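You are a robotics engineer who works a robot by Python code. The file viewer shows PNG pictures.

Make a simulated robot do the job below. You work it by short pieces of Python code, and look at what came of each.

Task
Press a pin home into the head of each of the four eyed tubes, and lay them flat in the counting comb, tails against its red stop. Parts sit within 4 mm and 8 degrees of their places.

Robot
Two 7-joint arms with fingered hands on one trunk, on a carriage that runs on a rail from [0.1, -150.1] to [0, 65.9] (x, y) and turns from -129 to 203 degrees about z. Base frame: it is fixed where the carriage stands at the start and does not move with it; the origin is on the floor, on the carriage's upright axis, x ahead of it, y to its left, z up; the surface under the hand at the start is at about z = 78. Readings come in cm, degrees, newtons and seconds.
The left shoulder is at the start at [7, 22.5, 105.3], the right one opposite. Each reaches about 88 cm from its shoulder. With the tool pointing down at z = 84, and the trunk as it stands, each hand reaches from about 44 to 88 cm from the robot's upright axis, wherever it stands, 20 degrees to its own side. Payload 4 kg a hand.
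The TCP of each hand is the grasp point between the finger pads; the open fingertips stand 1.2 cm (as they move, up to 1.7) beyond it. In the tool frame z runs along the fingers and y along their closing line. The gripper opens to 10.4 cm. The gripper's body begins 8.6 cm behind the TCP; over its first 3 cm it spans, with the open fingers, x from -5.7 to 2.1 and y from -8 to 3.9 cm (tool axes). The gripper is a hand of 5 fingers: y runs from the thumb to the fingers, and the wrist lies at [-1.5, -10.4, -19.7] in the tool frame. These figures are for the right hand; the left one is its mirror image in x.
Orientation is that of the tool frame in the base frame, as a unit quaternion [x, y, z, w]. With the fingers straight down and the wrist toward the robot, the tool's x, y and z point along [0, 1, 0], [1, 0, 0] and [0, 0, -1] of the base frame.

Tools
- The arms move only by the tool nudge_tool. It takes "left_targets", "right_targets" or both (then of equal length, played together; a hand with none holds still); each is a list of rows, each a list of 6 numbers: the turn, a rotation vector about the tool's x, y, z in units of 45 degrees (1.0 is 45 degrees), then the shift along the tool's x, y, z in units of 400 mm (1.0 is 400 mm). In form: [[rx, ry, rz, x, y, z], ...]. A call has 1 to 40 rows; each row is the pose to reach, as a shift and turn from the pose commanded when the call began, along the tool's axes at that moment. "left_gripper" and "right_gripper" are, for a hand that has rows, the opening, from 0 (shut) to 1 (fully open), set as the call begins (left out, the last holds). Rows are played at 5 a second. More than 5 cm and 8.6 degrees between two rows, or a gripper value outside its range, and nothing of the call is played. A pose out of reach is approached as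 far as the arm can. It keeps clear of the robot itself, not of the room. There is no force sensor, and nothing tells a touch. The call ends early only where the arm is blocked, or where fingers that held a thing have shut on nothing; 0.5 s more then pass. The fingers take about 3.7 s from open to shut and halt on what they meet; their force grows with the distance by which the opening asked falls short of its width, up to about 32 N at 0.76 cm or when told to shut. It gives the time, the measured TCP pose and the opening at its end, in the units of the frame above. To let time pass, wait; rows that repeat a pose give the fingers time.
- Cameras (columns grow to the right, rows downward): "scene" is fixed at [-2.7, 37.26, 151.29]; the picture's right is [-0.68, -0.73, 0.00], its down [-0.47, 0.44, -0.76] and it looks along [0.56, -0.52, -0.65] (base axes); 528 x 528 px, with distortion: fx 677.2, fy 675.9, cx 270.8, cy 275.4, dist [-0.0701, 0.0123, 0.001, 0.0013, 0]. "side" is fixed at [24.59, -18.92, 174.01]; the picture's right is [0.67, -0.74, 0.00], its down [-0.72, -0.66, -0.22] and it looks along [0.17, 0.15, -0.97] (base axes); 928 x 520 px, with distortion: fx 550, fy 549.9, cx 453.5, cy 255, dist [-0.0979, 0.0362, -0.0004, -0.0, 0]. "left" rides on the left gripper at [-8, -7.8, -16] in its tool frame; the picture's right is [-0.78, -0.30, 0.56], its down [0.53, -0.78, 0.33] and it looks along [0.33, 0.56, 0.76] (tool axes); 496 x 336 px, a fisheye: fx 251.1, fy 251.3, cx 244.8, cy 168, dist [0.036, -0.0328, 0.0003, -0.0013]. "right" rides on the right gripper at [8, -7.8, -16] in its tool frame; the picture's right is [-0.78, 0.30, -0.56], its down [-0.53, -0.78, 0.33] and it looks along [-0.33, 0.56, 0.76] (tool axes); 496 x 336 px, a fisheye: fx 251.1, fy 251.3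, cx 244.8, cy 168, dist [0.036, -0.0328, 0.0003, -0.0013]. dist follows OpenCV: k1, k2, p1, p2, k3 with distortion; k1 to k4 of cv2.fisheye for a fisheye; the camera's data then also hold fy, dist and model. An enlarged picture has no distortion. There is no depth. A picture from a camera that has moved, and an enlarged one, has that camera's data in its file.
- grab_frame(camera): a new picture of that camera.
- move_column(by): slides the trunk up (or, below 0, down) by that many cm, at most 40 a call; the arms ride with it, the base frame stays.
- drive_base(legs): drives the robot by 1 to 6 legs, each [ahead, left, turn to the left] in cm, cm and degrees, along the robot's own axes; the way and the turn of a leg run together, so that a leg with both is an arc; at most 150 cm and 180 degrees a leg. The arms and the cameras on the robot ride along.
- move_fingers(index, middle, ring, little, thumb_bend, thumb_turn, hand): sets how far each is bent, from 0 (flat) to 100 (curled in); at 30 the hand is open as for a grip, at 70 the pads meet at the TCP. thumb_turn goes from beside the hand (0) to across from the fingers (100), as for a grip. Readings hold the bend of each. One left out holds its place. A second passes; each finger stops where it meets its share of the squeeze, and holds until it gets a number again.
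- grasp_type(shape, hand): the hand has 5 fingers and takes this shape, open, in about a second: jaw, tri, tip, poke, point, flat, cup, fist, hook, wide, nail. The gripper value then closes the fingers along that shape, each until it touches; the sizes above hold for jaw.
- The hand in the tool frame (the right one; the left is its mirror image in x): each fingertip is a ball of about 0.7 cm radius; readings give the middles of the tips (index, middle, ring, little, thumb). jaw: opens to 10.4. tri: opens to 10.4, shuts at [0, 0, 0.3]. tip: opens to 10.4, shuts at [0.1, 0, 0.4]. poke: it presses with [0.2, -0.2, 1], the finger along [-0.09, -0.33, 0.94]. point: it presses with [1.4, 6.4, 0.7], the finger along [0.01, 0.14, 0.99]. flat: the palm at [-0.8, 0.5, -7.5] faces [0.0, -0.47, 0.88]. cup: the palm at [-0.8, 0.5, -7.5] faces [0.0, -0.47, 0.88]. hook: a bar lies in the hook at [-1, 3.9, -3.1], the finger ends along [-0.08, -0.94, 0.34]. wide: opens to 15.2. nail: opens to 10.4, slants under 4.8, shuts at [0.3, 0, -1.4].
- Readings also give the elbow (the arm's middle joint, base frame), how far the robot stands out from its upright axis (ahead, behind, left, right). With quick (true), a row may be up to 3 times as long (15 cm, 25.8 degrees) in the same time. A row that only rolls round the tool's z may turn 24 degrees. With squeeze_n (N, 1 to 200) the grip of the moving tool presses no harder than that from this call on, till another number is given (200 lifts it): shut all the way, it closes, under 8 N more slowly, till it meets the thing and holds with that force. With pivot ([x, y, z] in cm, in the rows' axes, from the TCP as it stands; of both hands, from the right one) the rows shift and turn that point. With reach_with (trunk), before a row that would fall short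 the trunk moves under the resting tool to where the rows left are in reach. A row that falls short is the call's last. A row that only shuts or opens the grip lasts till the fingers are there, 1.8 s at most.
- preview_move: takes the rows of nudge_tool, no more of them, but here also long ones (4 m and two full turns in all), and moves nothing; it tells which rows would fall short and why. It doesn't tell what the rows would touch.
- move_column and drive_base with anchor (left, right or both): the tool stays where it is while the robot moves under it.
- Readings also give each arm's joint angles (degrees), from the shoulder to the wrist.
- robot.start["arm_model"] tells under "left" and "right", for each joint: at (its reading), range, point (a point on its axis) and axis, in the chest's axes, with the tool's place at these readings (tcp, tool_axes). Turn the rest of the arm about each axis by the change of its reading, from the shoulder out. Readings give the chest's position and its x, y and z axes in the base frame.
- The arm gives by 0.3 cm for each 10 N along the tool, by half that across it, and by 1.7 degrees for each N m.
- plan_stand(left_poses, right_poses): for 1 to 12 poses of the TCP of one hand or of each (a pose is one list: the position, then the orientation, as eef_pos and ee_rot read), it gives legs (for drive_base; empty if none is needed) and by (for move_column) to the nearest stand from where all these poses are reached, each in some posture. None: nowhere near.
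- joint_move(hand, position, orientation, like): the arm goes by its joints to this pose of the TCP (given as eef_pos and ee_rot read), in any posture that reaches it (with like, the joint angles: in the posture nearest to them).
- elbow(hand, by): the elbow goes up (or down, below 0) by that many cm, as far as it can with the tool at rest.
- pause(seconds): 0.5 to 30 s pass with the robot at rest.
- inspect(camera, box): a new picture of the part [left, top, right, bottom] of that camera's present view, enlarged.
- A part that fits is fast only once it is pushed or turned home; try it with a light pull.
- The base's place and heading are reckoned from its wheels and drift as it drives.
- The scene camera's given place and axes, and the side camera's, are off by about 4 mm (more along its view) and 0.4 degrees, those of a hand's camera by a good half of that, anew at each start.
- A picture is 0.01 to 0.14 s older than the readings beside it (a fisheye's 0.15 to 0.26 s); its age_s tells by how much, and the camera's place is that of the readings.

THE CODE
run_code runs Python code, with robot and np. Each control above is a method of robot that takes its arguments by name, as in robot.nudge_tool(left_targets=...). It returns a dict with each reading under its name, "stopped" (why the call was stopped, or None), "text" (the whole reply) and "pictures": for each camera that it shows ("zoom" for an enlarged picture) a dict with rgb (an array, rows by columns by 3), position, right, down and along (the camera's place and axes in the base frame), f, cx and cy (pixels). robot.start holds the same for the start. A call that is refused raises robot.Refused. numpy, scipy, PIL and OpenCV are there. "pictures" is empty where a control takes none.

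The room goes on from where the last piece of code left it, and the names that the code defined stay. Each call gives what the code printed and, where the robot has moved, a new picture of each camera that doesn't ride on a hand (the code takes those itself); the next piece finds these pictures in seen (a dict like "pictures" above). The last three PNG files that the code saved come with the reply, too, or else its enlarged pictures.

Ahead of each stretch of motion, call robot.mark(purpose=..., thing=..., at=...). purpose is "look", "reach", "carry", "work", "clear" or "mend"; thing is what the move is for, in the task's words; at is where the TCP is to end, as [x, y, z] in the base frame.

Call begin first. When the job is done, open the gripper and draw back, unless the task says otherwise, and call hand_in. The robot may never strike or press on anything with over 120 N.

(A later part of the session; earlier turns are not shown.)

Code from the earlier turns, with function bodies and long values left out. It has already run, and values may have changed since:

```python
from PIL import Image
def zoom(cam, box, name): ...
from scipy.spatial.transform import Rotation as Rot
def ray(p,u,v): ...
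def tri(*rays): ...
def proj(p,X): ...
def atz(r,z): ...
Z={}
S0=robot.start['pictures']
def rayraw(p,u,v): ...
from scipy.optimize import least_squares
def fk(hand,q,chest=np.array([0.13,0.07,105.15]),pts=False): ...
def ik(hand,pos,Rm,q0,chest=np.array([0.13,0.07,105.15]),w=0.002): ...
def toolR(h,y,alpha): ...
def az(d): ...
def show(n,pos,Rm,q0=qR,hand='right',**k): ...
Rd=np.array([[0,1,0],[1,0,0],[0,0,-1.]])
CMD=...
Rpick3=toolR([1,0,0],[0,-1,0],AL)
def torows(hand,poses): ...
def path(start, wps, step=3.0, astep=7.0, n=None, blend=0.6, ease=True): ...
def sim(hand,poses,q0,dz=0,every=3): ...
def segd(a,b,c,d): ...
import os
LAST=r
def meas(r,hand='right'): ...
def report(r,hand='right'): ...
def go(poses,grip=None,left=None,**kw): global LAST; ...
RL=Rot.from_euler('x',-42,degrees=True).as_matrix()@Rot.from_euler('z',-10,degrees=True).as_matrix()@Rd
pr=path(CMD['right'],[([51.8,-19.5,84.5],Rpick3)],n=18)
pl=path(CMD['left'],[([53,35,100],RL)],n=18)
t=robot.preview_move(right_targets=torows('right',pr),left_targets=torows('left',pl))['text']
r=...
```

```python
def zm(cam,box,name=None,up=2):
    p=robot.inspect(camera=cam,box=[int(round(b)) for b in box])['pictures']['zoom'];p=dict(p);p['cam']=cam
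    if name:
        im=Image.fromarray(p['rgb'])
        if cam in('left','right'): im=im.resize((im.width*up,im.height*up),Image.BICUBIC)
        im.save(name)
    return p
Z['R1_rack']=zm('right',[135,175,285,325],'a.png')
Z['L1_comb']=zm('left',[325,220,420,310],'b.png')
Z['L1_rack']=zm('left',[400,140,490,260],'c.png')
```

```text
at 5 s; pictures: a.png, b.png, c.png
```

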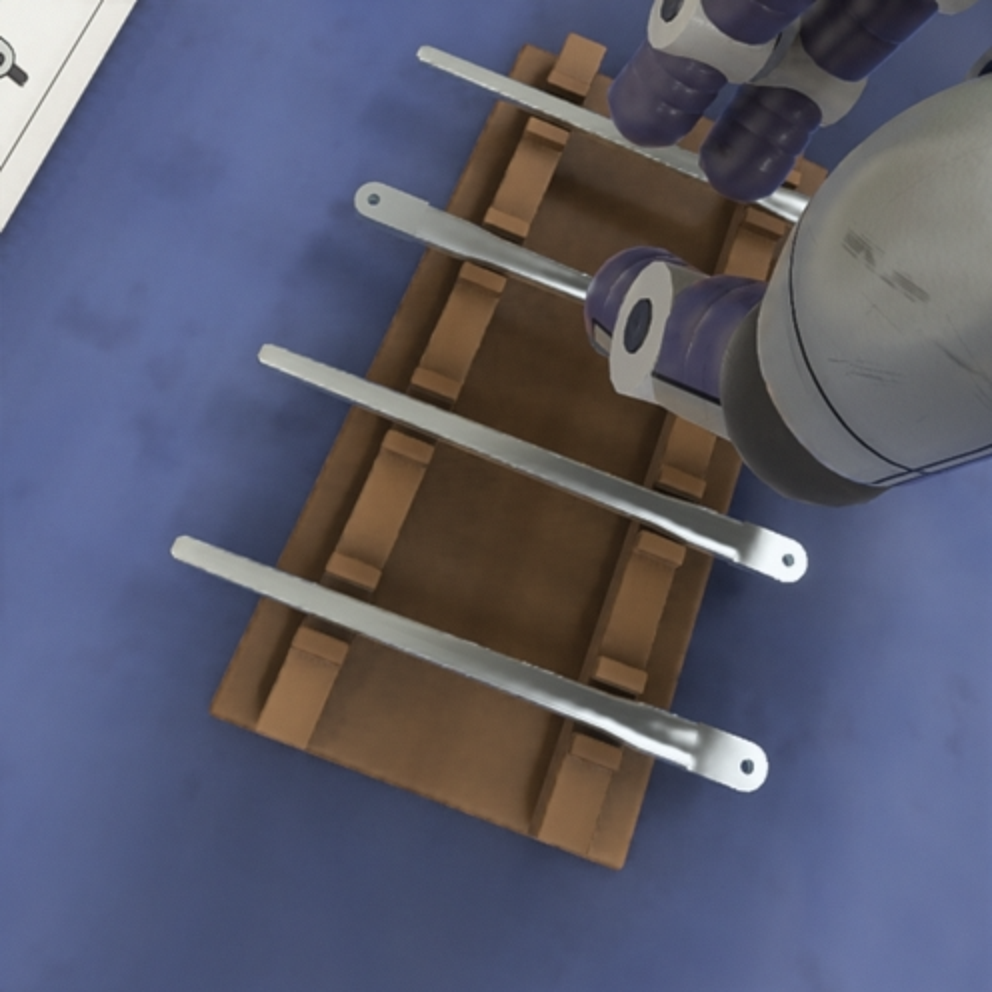

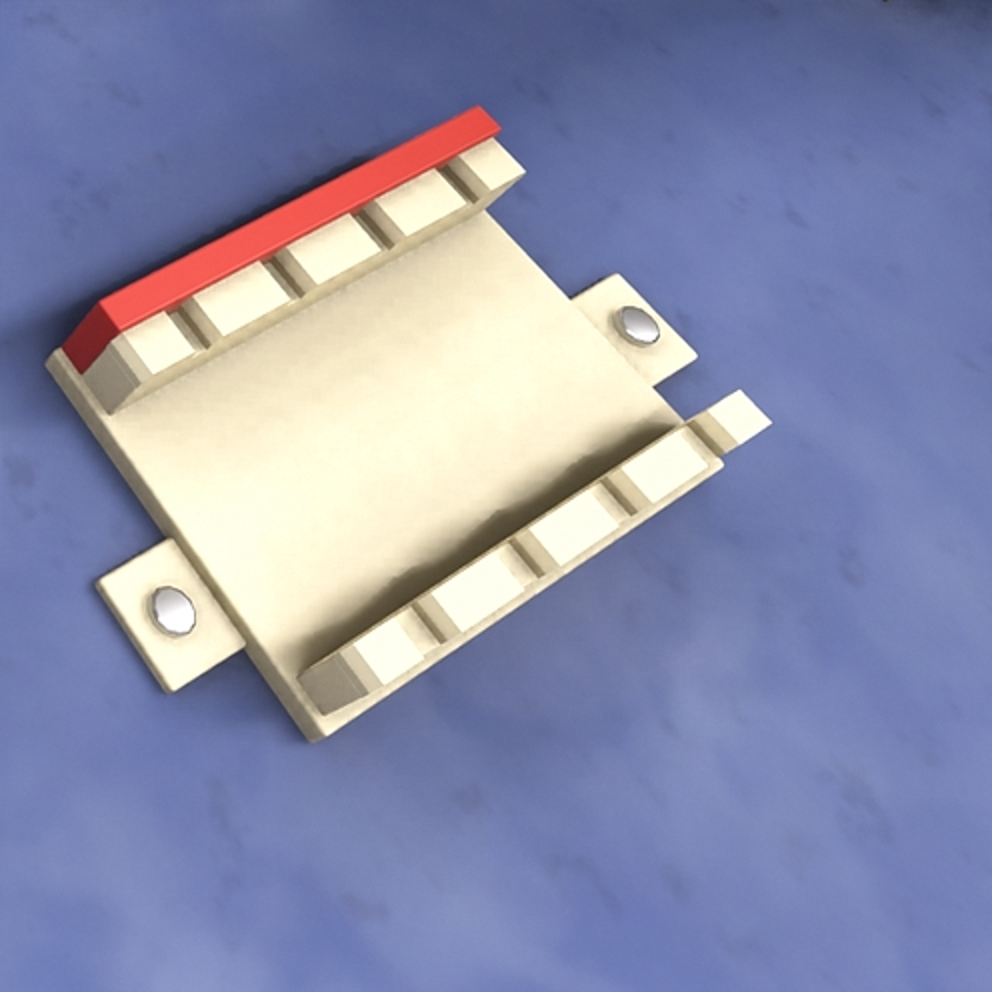

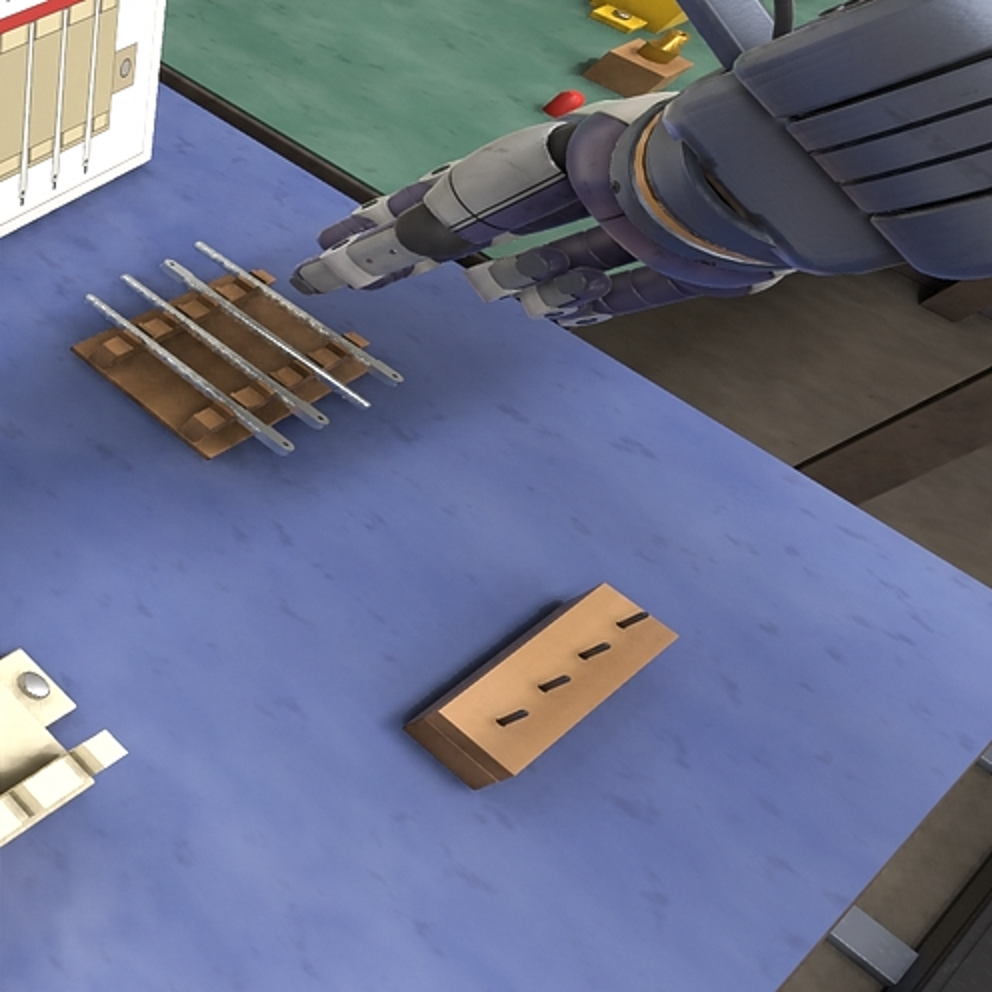

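```python
for k in Z:
    Z[k]=dict(Z[k]);Z[k]['cam']={'si':'side','sc':'scene'}.get(k[:2],'left' if k[0]=='L' else 'right')
OBS=[]
def ob(img,s=1,**kw):
    for n,(u,v) in kw.items(): OBS.append((img,n,(u+0.5)/s-0.5,(v+0.5)/s-0.5))
ob('side_rack',eye1=(269.5,263.5),eye2=(341.5,317.5),eye3=(574,188),eye4=(478.5,435.5),tail1=(444,69),tail2=(514,121),tail3=(401,386),tail4=(652,235),rb1=(247,215),rb2=(372,79))
ob('scene_rack',eye1=(262.5,390.5),eye2=(327,341),eye3=(205,162),eye4=(458,253),tail1=(64,243),tail2=(128,198),tail3=(405,306),tail4=(259,119),rb1=(197,436),rb2=(54,323))
ob('R0_rack',2,eye1=(233,524),eye2=(381,588),eye3=(739,361),eye4=(644,720),tail1=(511,217),tail2=(636,281),tail3=(502,674),tail4=(859,411),rb1=(190,461),rb2=(394,242))
ob('R1_rack',2,eye1=(747,766),eye2=(788,560),eye3=(374,199),tail1=(173,546),tail2=(260,353),tail4=(418,53),rb1=(622,867),rb2=(211,712))
ob('L1_rack',2,eye1=(284,443),eye2=(319,418),eye3=(170,265),eye4=(394,376),tail1=(87,296),tail2=(123,277),tail3=(368,405),tail4=(196,244),rb1=(208,458),rb2=(71,348),c1=(438,711),c2=(514,775),c3=(679,636),c4=(605,583),tip1=(526,713),tip2=(568,679),tip3=(608,646),tip4=(646,615))
ob('side_comb',screwL=(281,154),screwR=(607,437),redL=(410,37),redR=(683,268),tabL1=(285,119),tabL2=(240,164),tabR1=(650,434),tabR2=(605,482))
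ob('scene_comb',screwL=(98,423),screwR=(448,180),redL=(38,256),redR=(327,70),tabL1=(59,423),tabL2=(96,467),tabR1=(452,154),tabR2=(488,188))
ob('L0_comb',2,screwL=(113,565),screwR=(719,329),redL=(27,319),redR=(492,106),tabL1=(68,524),tabL2=(106,628),tabR1=(729,260),tabR2=(799,368),redLf=(39,348))
ob('L1_comb',2,screwL=(175,609),screwR=(641,324),redL=(102,300),redR=(479,106),tabL1=(97,581),tabL2=(171,690),tabR1=(618,273),tabR2=(697,355),redLf=(122,329),redRf=(502,128))
ob('side_comb',redLf=(396,51),redRf=(669,283))
ob('side_pins',tip1=(338.5,140.5),tip2=(417,210),tip3=(496,280),tip4=(575.5,351.5),c1=(322,77.5),c2=(267,138),c3=(592,427),c4=(646,364))
ob('scene_pins',tip1=(134,316),tip2=(225,248),tip3=(313,182),tip4=(398,118),c1=(42,357),c2=(119,417),c3=(480,140),c4=(404,85))
ob('R0_pins',tip1=(203,174.5),tip2=(268,200),tip3=(329.5,224),tip4=(387,246),c1=(194,142),c2=(149,183),c3=(404,280),c4=(433.5,239),eye1=(447,66))
CAMS=['scene','side','left','right'];OFF={c:np.zeros(6) for c in CAMS}
def corr(p,o=None):
    o=OFF[p['cam']] if o is None else o
    A=np.c_[p['right'],p['down'],p['along']];B=A@Rot.from_rotvec(np.radians(o[3:])).as_matrix()
    q=dict(p);q['position']=np.array(p['position'])+A@o[:3];q['right'],q['down'],q['along']=B.T;return q
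FIX=[]
pp,RR=meas(LAST)
for i,uv in ((0,(656,99)),(1,(743,156))): FIX.append(('R1_rack',pp+RR@np.array(LAST['right_fingertips'][i]),(np.array(uv)+.5)/2-.5))
for im,X,uv in FIX: print(proj(Z[im],X)*2+.5,uv*2+.5)
LEVEL=[['screwL','screwR'],['redL','redR','redLf','redRf'],['tabL1','tabL2','tabR1','tabR2'],['c1','c2','c3','c4'],['eye1','eye2','eye3','eye4'],['rb1','rb2'],['tip1','tip2','tip3','tip4']]
def bundle(verbose=True):
    global PT,PO
    names=sorted({o[1] for o in OBS});X0=[tri(*[ray(Z[i],u,v) for i,m,u,v in OBS if m==n])[0] for n in names]
    poses=sorted({o[0].split('_')[0] for o in OBS if o[0][0] in 'LR'})
    def un(x): return {c:x[6*i:6*i+6] for i,c in enumerate(CAMS)},{c:x[24+6*i:30+6*i] for i,c in enumerate(poses)},dict(zip(names,x[24+6*len(poses):].reshape(-1,3)))
    def f(x):
        O,Pn,X=un(x);C={k:corr(Z[k],O[Z[k]['cam']]+Pn.get(k.split('_')[0],0)) for k in {o[0] for o in OBS}}
        r=[(proj(C[i],X[n])-(u,v))/0.7 for i,n,u,v in OBS]
        r+=[(proj(corr(Z[i],O['right']),Xf)-uv)/2.5 for i,Xf,uv in FIX]
        for c in CAMS: r.append(O[c]/(np.array([.3,.3,.6,.3,.3,.3]) if c[0]=='s' else np.array([.15,.15,.25,.17,.17,.17])))
        for c in poses: r.append(Pn[c]/np.array([.04,.04,.04,.06,.06,.06]))
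        for L in LEVEL:
            z=np.array([X[n][2] for n in L]);r.append((z-z.mean())/0.015)
        return np.concatenate(r)
    s=least_squares(f,np.r_[np.zeros(24+6*len(poses)),np.ravel(X0)],loss='soft_l1',f_scale=2)
    O,PO,PT=un(s.x);OFF.update(O)
    res=s.fun[:2*len(OBS)].reshape(-1,2)*0.7
    print('rms',res.std(),[(o[:2],e.round(1)) for o,e in zip(OBS,res) if np.abs(e).max()>1.8])
    for c in CAMS: print(c,O[c])
    for c in poses: print(c,PO[c])
    if verbose:
        for n in names: print(n,PT[n])
bundle()
for im,X,uv in FIX: print(proj(corr(Z[im]),X)*2+.5,uv*2+.5)
```

```text
[678.96  103.353] [656.  99.]
[771.056 161.084] [743. 156.]
rms 0.4549979949868251 []
scene [ 0.11  -0.53   0.546 -0.227 -0.074 -0.322]
side [ 0.1   -0.041  0.94  -0.015  0.138  0.142]
left [ 0.011  0.159  0.136  0.114  0.114 -0.08 ]
right [ 0.304  0.028 -0.181  0.031  0.158  0.024]
L0 [ 0.011  0.024  0.006 -0.027  0.008  0.015]
L1 [-0.01  -0.014 -0.002  0.042  0.006 -0.025]
R0 [ 0.    -0.006 -0.015 -0.     0.007  0.009]
R1 [-0.001 -0.01   0.013  0.019 -0.002 -0.003]
c1 [38.228 -6.963 79.52 ]
c2 [35.833 -6.987 79.531]
c3 [ 35.848 -19.369  79.518]
c4 [ 38.242 -19.348  79.532]
eye1 [ 47.553 -13.636  79.716]
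eye2 [ 47.749 -16.639  79.714]
eye3 [ 56.494 -19.631  79.719]
eye4 [ 47.752 -22.632  79.714]
rb1 [ 48.661 -11.884  78.147]
rb2 [ 55.361 -11.887  78.154]
redL [50.508 19.129 81.487]
redLf [49.802 19.12  81.489]
redR [50.54   6.437 81.481]
redRf [49.839  6.432 81.484]
screwL [44.993 20.577 78.708]
screwR [45.     5.004 78.7  ]
tabL1 [46.154 21.535 78.352]
tabL2 [43.819 21.518 78.355]
tabR1 [46.148  4.032 78.355]
tabR2 [43.847  4.022 78.357]
tail1 [ 56.812 -13.632  79.603]
tail2 [ 56.996 -16.616  79.621]
tail3 [ 47.282 -19.648  79.634]
tail4 [ 57.016 -22.621  79.573]
tip1 [37.04  -8.67  80.565]
tip2 [ 37.042 -11.661  80.56 ]
tip3 [ 37.046 -14.653  80.558]
tip4 [ 37.044 -17.642  80.558]
[655.746 101.035] [656.  99.]
[747.692 158.303] [743. 156.]
at 5 s; pictures: none, as the robot has not moved
```

```python
c=corr(Z['R1_rack'])
print([atz(ray(c,u/2,v/2),79.3) for u,v in [(258,732),(305,747),(537,836),(590,853)]])
AL=18
Rpick=toolR([-1,0,0],[0,1,0],AL);Rpick3=toolR([1,0,0],[0,-1,0],AL)
def bias(): 
    p,R=meas(LAST);return p-CMD['right'][0]
tgt=np.array([51.8,-19.70,79.62])
robot.mark(purpose='reach',thing='reversed eyed tube',at=list(map(float,tgt)))
r=go(path(CMD['right'],[(tgt-bias(),Rpick3)],step=1.0))
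Z['R2_rack']=zm('right',[130,150,290,310],'a.png')
_=zm('left',[400,140,470,215],'b.png')
```

```text
[array([ 54.538, -11.822,  79.3  ]), array([ 53.831, -11.854,  79.3  ]), array([ 50.204, -11.841,  79.3  ]), array([ 49.38 , -11.876,  79.3  ])]
right t 6.8 stopped None pos [ 51.96 -19.65  80.06] err [ 0.1  -0.07  0.45] rot err [-0.679 -0.416 -0.108] w 1.48
  q [103.8, 28.4, -119.0, 111.8, -107.7, 100.7, -1.6] elbow [37.22, -37.34, 111.61] chest [-0.07, -0.02, 105.27] tips [[0.96, 1.39, 0.38], [-0.87, 1.35, 0.36], [-0.02, -1.53, 0.31]] [65.0, 66.0, 95.0, 96.0, 64.0, 100.0]
at 7 s; pictures: scene, side, a.png, b.png
```

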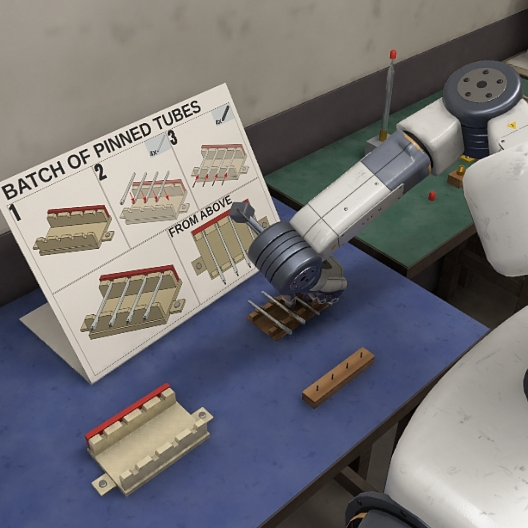

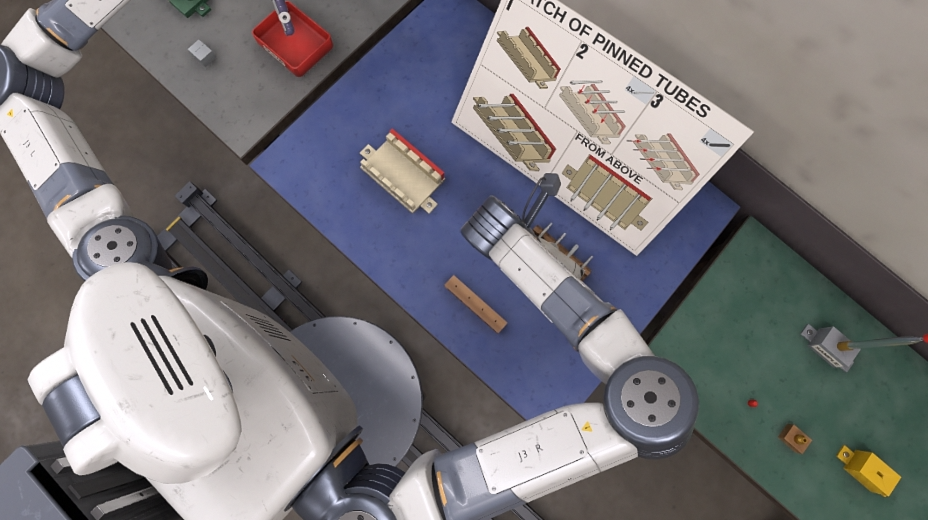

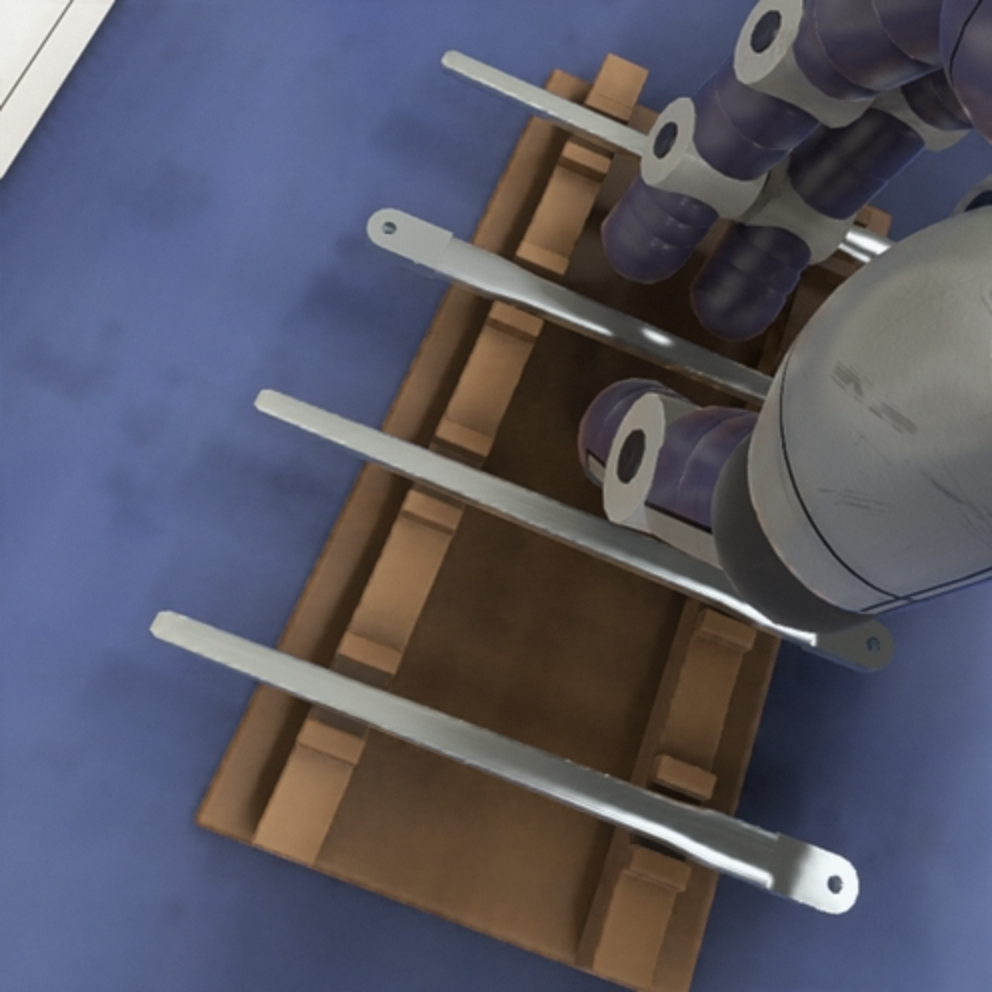

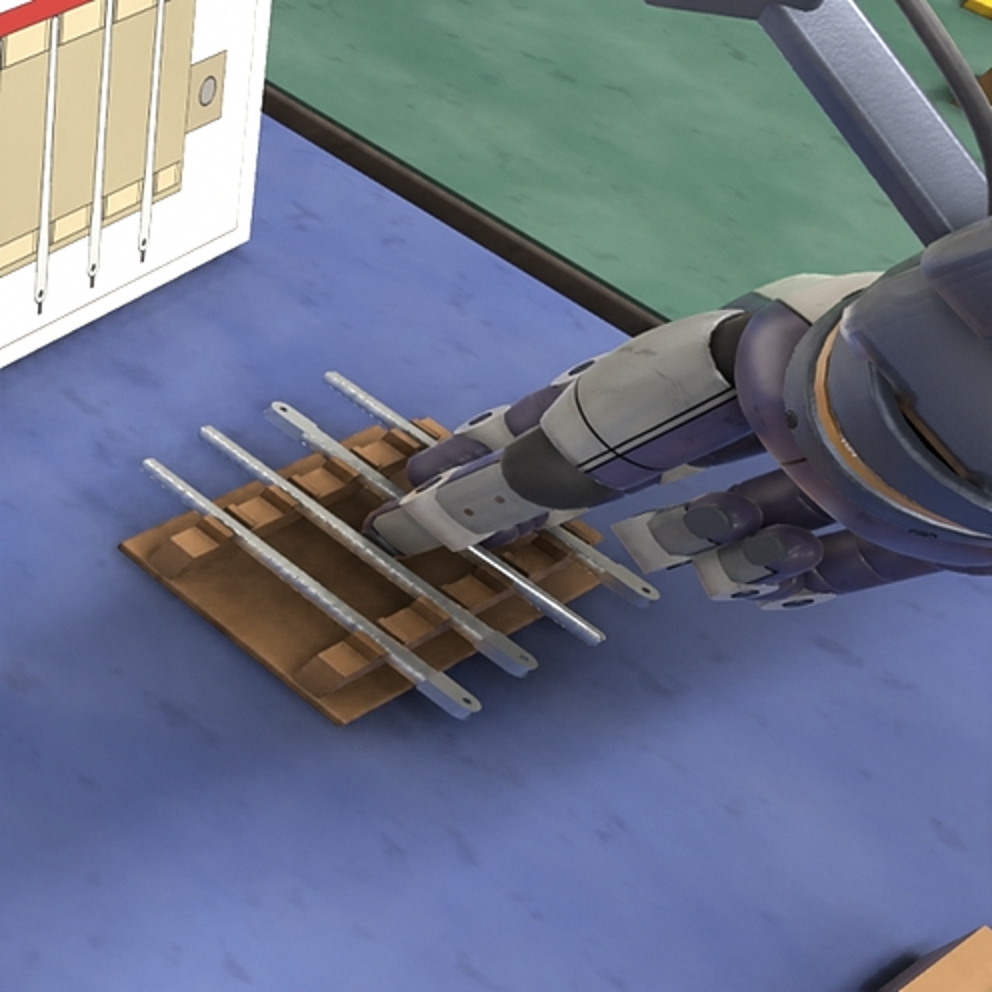

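```python
c=corr(Z['R2_rack']);pp,RR=meas(LAST)
def totool(r_,pp,RR): return RR.T@(r_[0]-pp),RR.T@r_[1]
def atk(r_,k,v): o,d=r_;return o+d*(v-o[k])/d[k]
for n,uv,x in (('idx dip',(667,140),1.8),('idx pip',(766,32),1.9),('thumb ip',(632,456),0.95)):
    print(n,atk(totool(ray(c,uv[0]/2,uv[1]/2),pp,RR),0,x))
for n in ('eye1','eye2','eye3','tail1','tail2','tail4','rb2'): print(n,proj(c,PT[n])*2+.5)
_=zm('scene',[270,260,350,340],'a.png')
```

```text
idx dip [ 1.8    1.984 -1.162]
idx pip [ 1.9    2.947 -3.305]
thumb ip [ 0.95  -2.666 -1.891]
eye1 [842.837 890.137]
eye2 [881.309 646.796]
eye3 [392.355 224.567]
tail1 [154.518 622.689]
tail2 [260.224 397.084]
tail4 [441.923  62.787]
rb2 [197.467 824.535]
at 7 s; pictures: a.png
```

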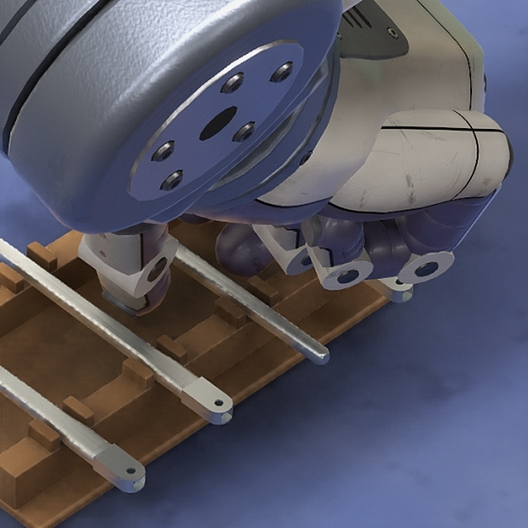

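```python
r=robot.inspect(camera='scene',box=[298,285,328,315]);print(r['text'])
p=dict(r['pictures']['zoom']);p['cam']='scene';Image.fromarray(p['rgb']).resize((1056,1056),Image.BICUBIC).save('a.png');PS=p
print(Z['R2_rack']['position'], pp+RR@np.array([8,-7.8,-16]))
cs=corr(p)
for X in ([49.4,-22.1,79.55],[50.2,-22.1,79.55],[49.4,-20.2,79.55],pp+RR@np.array([-0.87,1.35,0.36]),pp+RR@np.array([-1.75,2.1,-1.2])): print(X,proj(cs,X)*2)
_=zm('right',[210,150,290,230],'b.png')
```

```text
14.90 times; it has an f, cx and cy of its own
[ 54.56 -11.55  97.68] [ 54.511 -11.646  97.674]
[49.4, -22.1, 79.55] [747.876 521.693]
[50.2, -22.1, 79.55] [638.381 445.797]
[49.4, -20.2, 79.55] [493.465 689.827]
[ 51.246 -21.006  79.46 ] [350.114 454.786]
[ 49.917 -21.739  80.671] [639.279 345.924]
at 7 s; pictures: a.png, b.png
```

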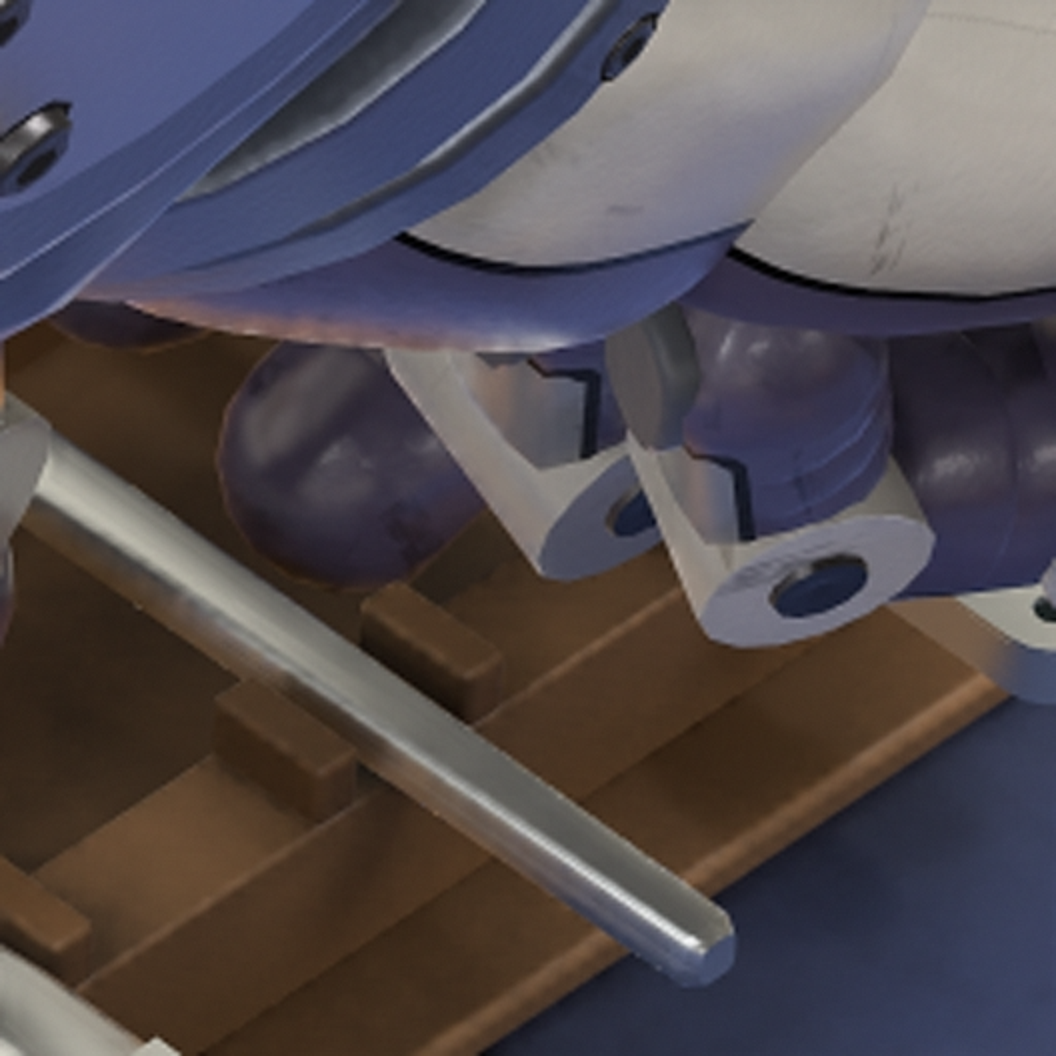

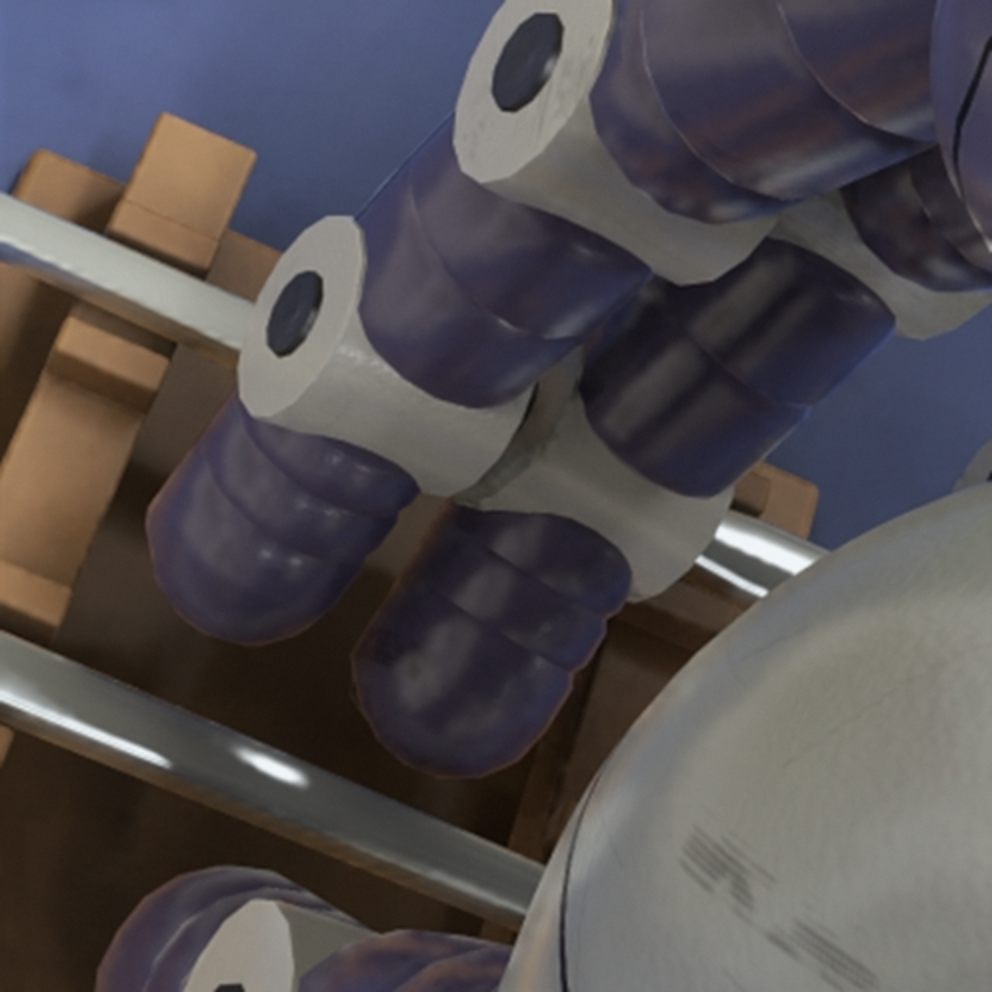

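```python
AL=15
Rpick=toolR([-1,0,0],[0,1,0],AL);Rpick3=toolR([1,0,0],[0,-1,0],AL)
b0=np.array([-0.06,-0.12,0.01])
tgt=np.array([52.02,-19.63,79.70])
robot.mark(purpose='mend',thing='reversed eyed tube',at=list(map(float,tgt)))
P_=[(tgt-b0+[0,0,dz],toolR([1,0,0],[0,-1,0],a)) for dz,a in ((0.4,17),(0.45,15.5),(0.35,15),(0.15,15),(0,15))]
r=go(P_,grip=0.08)
Z['R3_rack']=zm('right',[130,150,290,310],'a.png')
c=corr(Z['R3_rack'])
for n in ('eye1','eye2','eye3','tail1','tail2','tail4','rb2'): print(n,proj(c,PT[n])*2+.5)
```

```text
right t 8.3 stopped None pos [ 51.99 -19.56  80.3 ] err [-0.09 -0.05  0.61] rot err [ 0.03  -0.628 -0.227] w 0.8
  q [103.8, 28.6, -118.1, 109.8, -105.4, 100.4, -4.9] elbow [37.1, -37.28, 111.67] chest [-0.1, -0.03, 105.26] tips [[0.82, 0.86, 0.33], [-0.85, 1.08, 0.28], [0.18, -0.17, -0.08]] [69.0, 69.0, 100.0, 100.0, 75.0, 100.0]
eye1 [835.904 887.831]
eye2 [874.768 649.982]
eye3 [398.322 225.334]
tail1 [163.227 624.435]
tail2 [267.162 398.265]
tail4 [446.911  61.146]
rb2 [201.919 821.766]
at 8 s; pictures: scene, side, a.png
```

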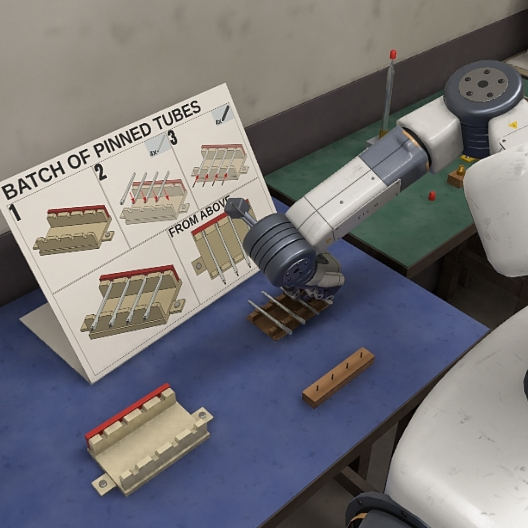

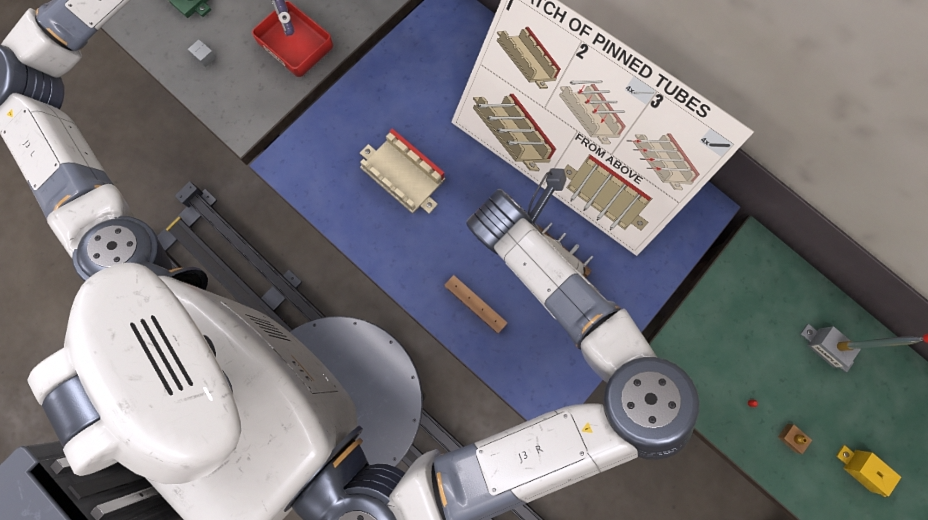

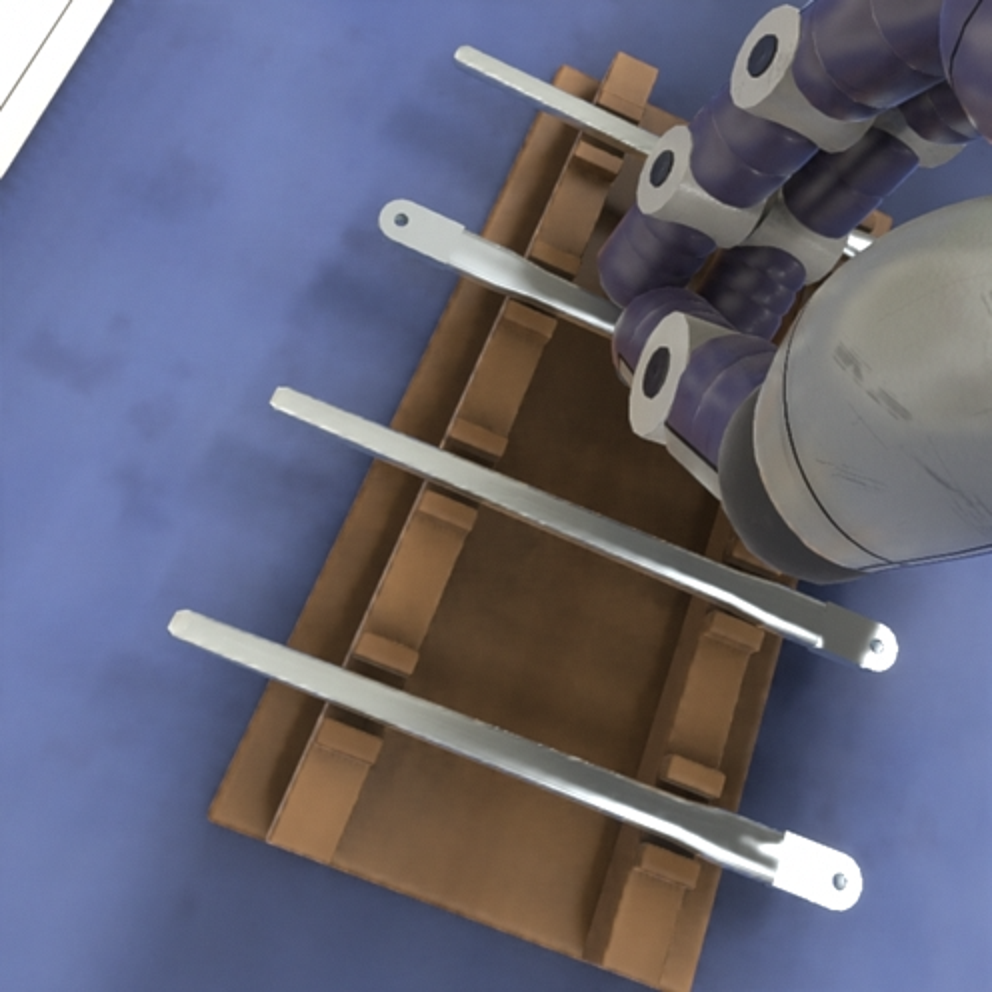

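```python
print(LAST['text'])
_=zm('scene',[280,278,328,326],'a.png')
_=zm('left',[410,155,455,205],'b.png')
_=zm('right',[175,165,260,240],'c.png')
```

```text
t: 8.3
left_eef_pos: [52.83, 34.93, 100.08]
left_ee_rot: [0.716, 0.601, -0.229, 0.273]
left_width: 10.38
left_shape: jaw
left_bend: [30.0, 30.0, 30.0, 30.0, 30.0, 97.0]
left_fingertips: [[-0.61, 5.8, 0.26], [1.11, 5.93, 0.44], [2.79, 5.96, 0.01], [4.26, 5.71, -1.88], [0.0, -5.94, 0.16]]
left_joint angles: [71.9, 83.9, -57.7, 98.4, -56.8, 55.3, -167.8]
left_elbow: [12.57, 56.01, 104.6]
right_eef_pos: [51.99, -19.56, 80.3]
right_ee_rot: [0.991, -0.002, 0.136, 0.0]
right_width: 0.8
right_shape: tri
right_bend: [69.0, 69.0, 100.0, 100.0, 75.0, 100.0]
right_fingertips: [[0.82, 0.86, 0.33], [-0.85, 1.08, 0.28], [-2.5, -0.63, -6.5], [-3.78, -0.74, -6.99], [0.18, -0.17, -0.08]]
right_joint angles: [103.8, 28.6, -118.1, 109.8, -105.4, 100.4, -4.9]
right_elbow: [37.1, -37.28, 111.67]
right joints allow a turn about the tool's z of: [210.0, -140.0]
trunk travel left (down, up): [-54.8, 39.2]
robot x, y, heading: [0.51, -0.32, -0.0]
stands out: [60.6, 22.8, 87.9, 172.1]
chest position: [-0.1, -0.03, 105.26]
chest axes: [[1.0, 0.0, 0.0015], [0.0, 1.0, -0.0004], [-0.0015, 0.0004, 1.0]]
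at 8 s; pictures: a.png, b.png, c.png
```

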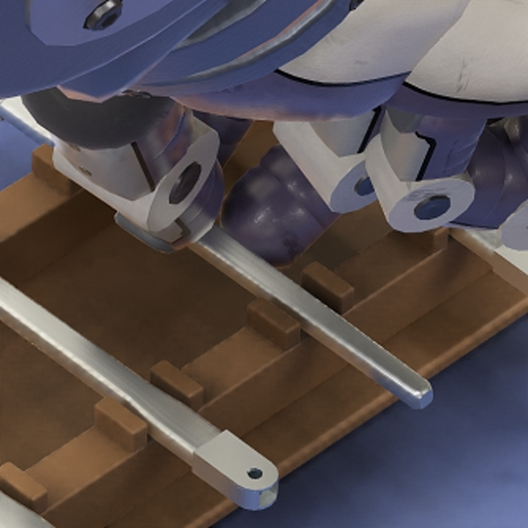

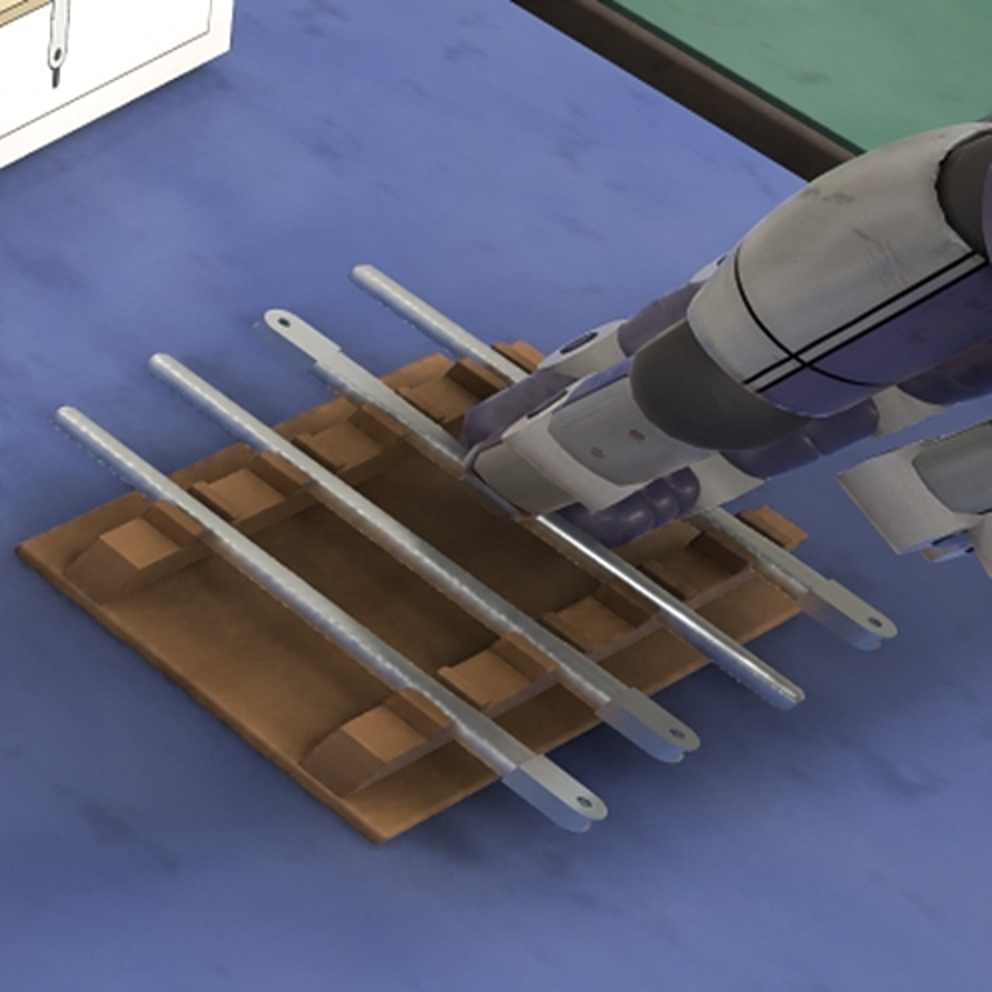

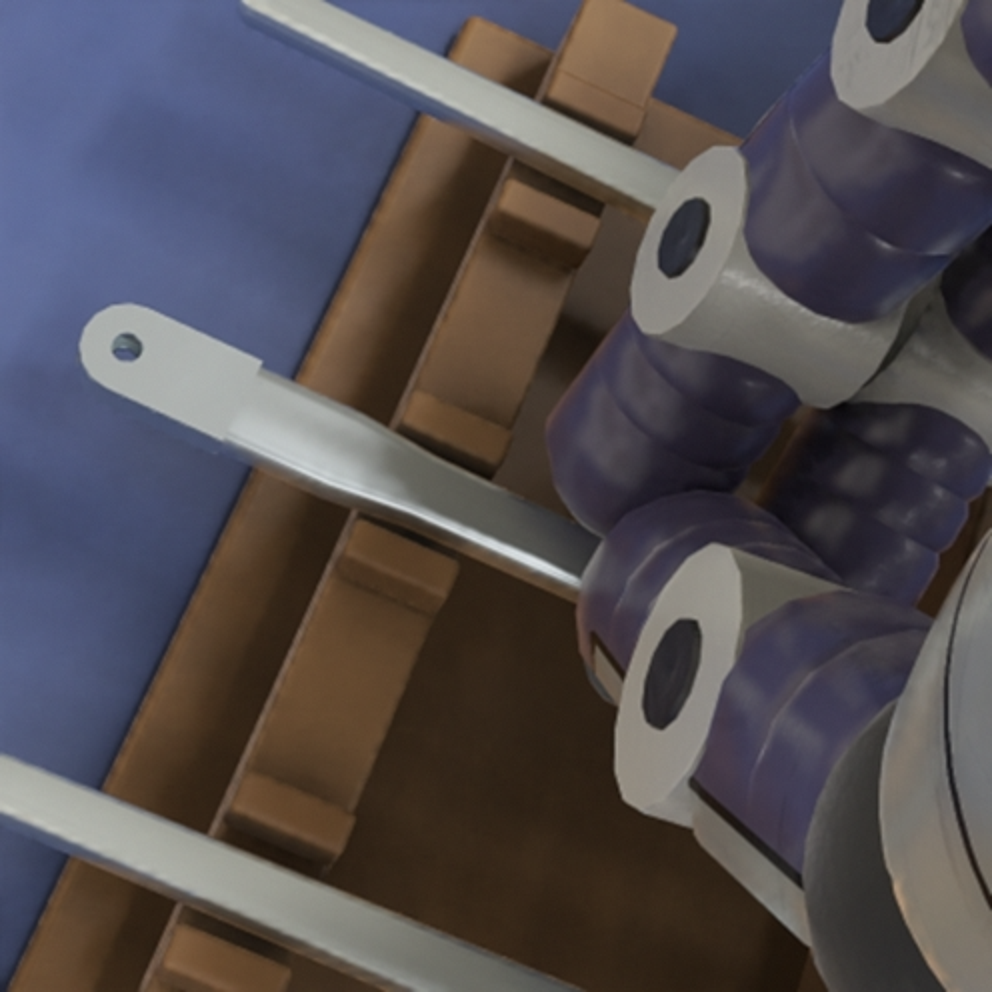

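```python
p0=CMD['right'][0].copy()
robot.mark(purpose='mend',thing='reversed eyed tube',at=[52.0,-19.6,81.1])
r=go([(p0+[0,0,d],Rpick3) for d in (0.5,1.0,1.4)])
Z['R4_rack']=zm('right',[130,150,290,310],'a.png')
c=corr(Z['R4_rack'])
for n in ('eye1','eye2','eye3','tail1','tail2','tail4','rb1','rb2'): print(n,proj(c,PT[n])*2+.5)
pp,RR=meas(LAST)
for i in (0,1,4): print(proj(c,pp+RR@np.array(LAST['right_fingertips'][i]))*2+.5)
```

```text
right t 9.5 stopped None pos [ 52.1  -19.59  80.99] err [ 0.02 -0.08 -0.1 ] rot err [ 0.129 -0.174 -0.099] w 0.86
  q [104.7, 28.9, -117.6, 110.1, -104.5, 101.0, -5.7] elbow [36.68, -37.41, 112.12] chest [0.07, -0.05, 105.29] tips [[0.76, 1.09, 0.4], [-1.0, 1.14, 0.41], [0.08, -1.3, 0.26]] [67.0, 67.0, 95.0, 96.0, 67.0, 100.0]
eye1 [816.251 886.289]
eye2 [855.802 655.958]
eye3 [395.035 242.147]
tail1 [166.679 630.998]
tail2 [267.363 411.156]
tail4 [442.789  80.769]
rb1 [666.77  996.641]
rb2 [203.198 821.554]
[649.011 254.357]
[738.245 306.924]
[637.611 415.07 ]
at 10 s; pictures: scene, side, a.png
```

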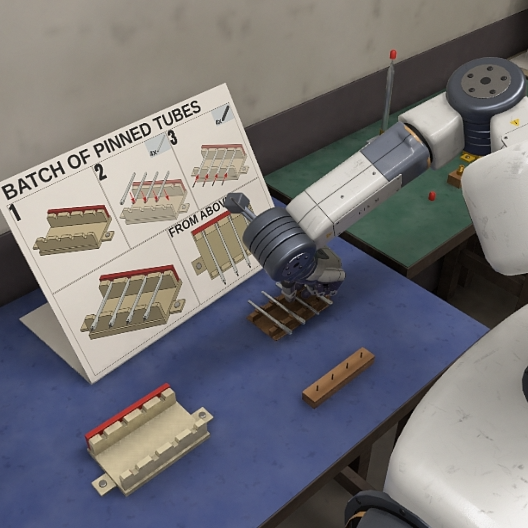

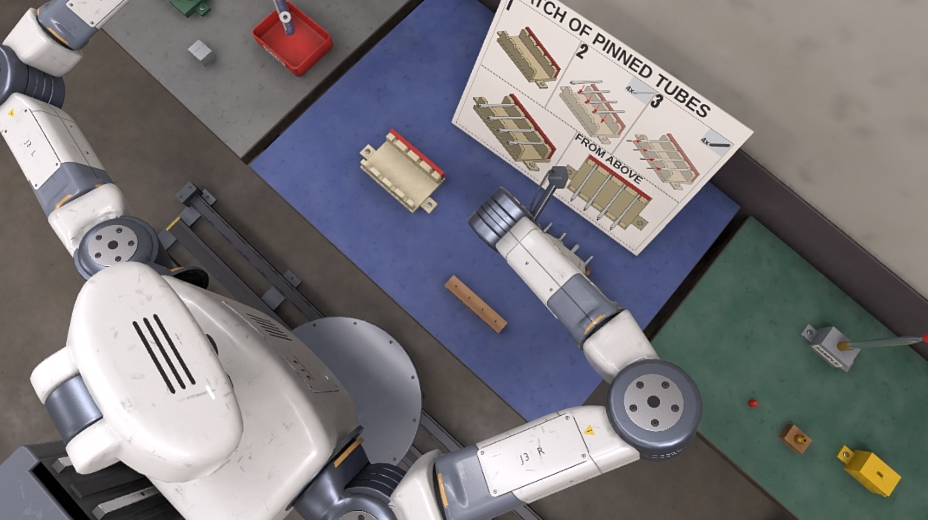

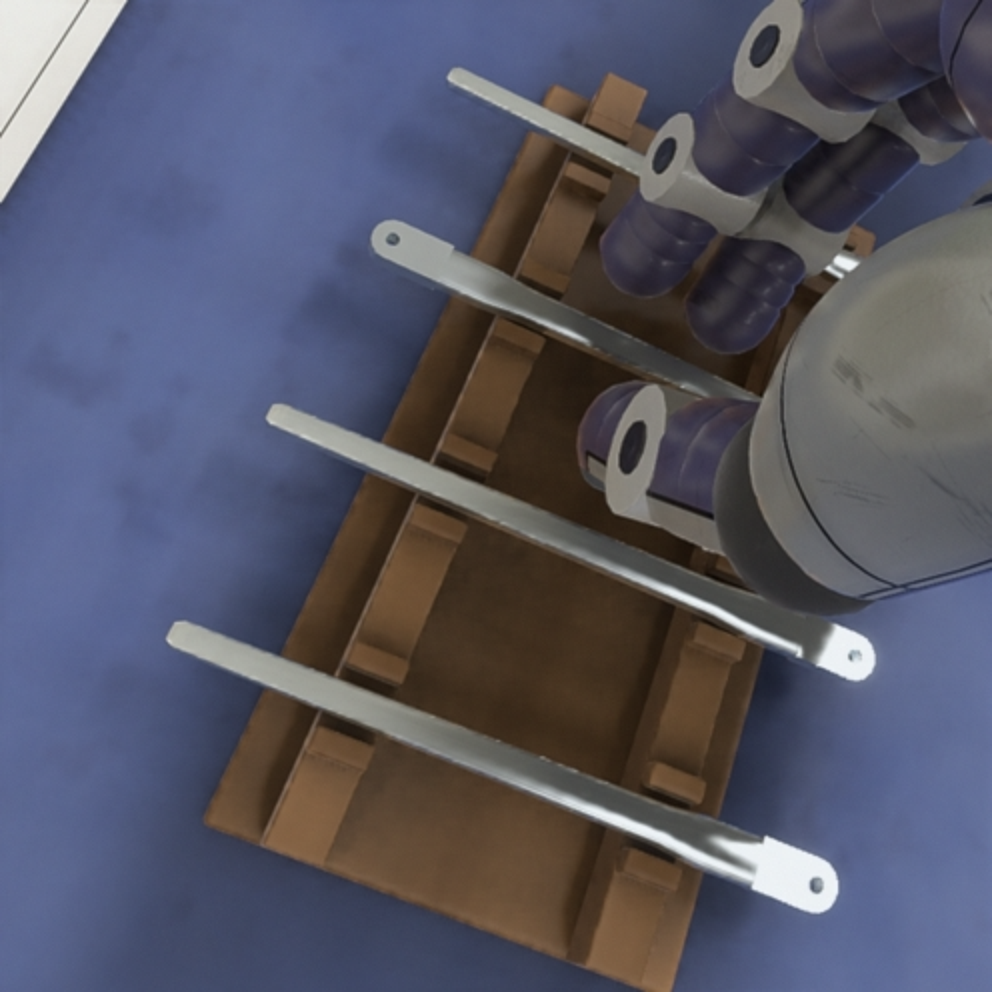

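```python
tgt=np.array([52.12,-19.69,79.78])
robot.mark(purpose='reach',thing='reversed eyed tube',at=list(map(float,tgt)))
b=np.array([0.02,-0.08,-0.03])
r=go([(tgt-b+[0,0,d],Rpick3) for d in (0.95,0.55,0.2,0)])
Z['R5_rack']=zm('right',[130,150,290,310],'a.png')
```

```text
right t 10.8 stopped None pos [ 52.14 -19.58  79.89] err [0.04 0.03 0.08] rot err [-0.212 -0.174 -0.144] w 0.78
  q [103.6, 28.5, -118.2, 109.6, -105.5, 100.4, -5.1] elbow [37.18, -37.39, 111.51] chest [0.02, 0.0, 105.29] tips [[0.76, 1.09, 0.4], [-0.99, 0.95, 0.31], [-0.08, -1.23, 0.34]] [67.0, 70.0, 95.0, 96.0, 67.0, 100.0]
at 11 s; pictures: scene, side, a.png
```

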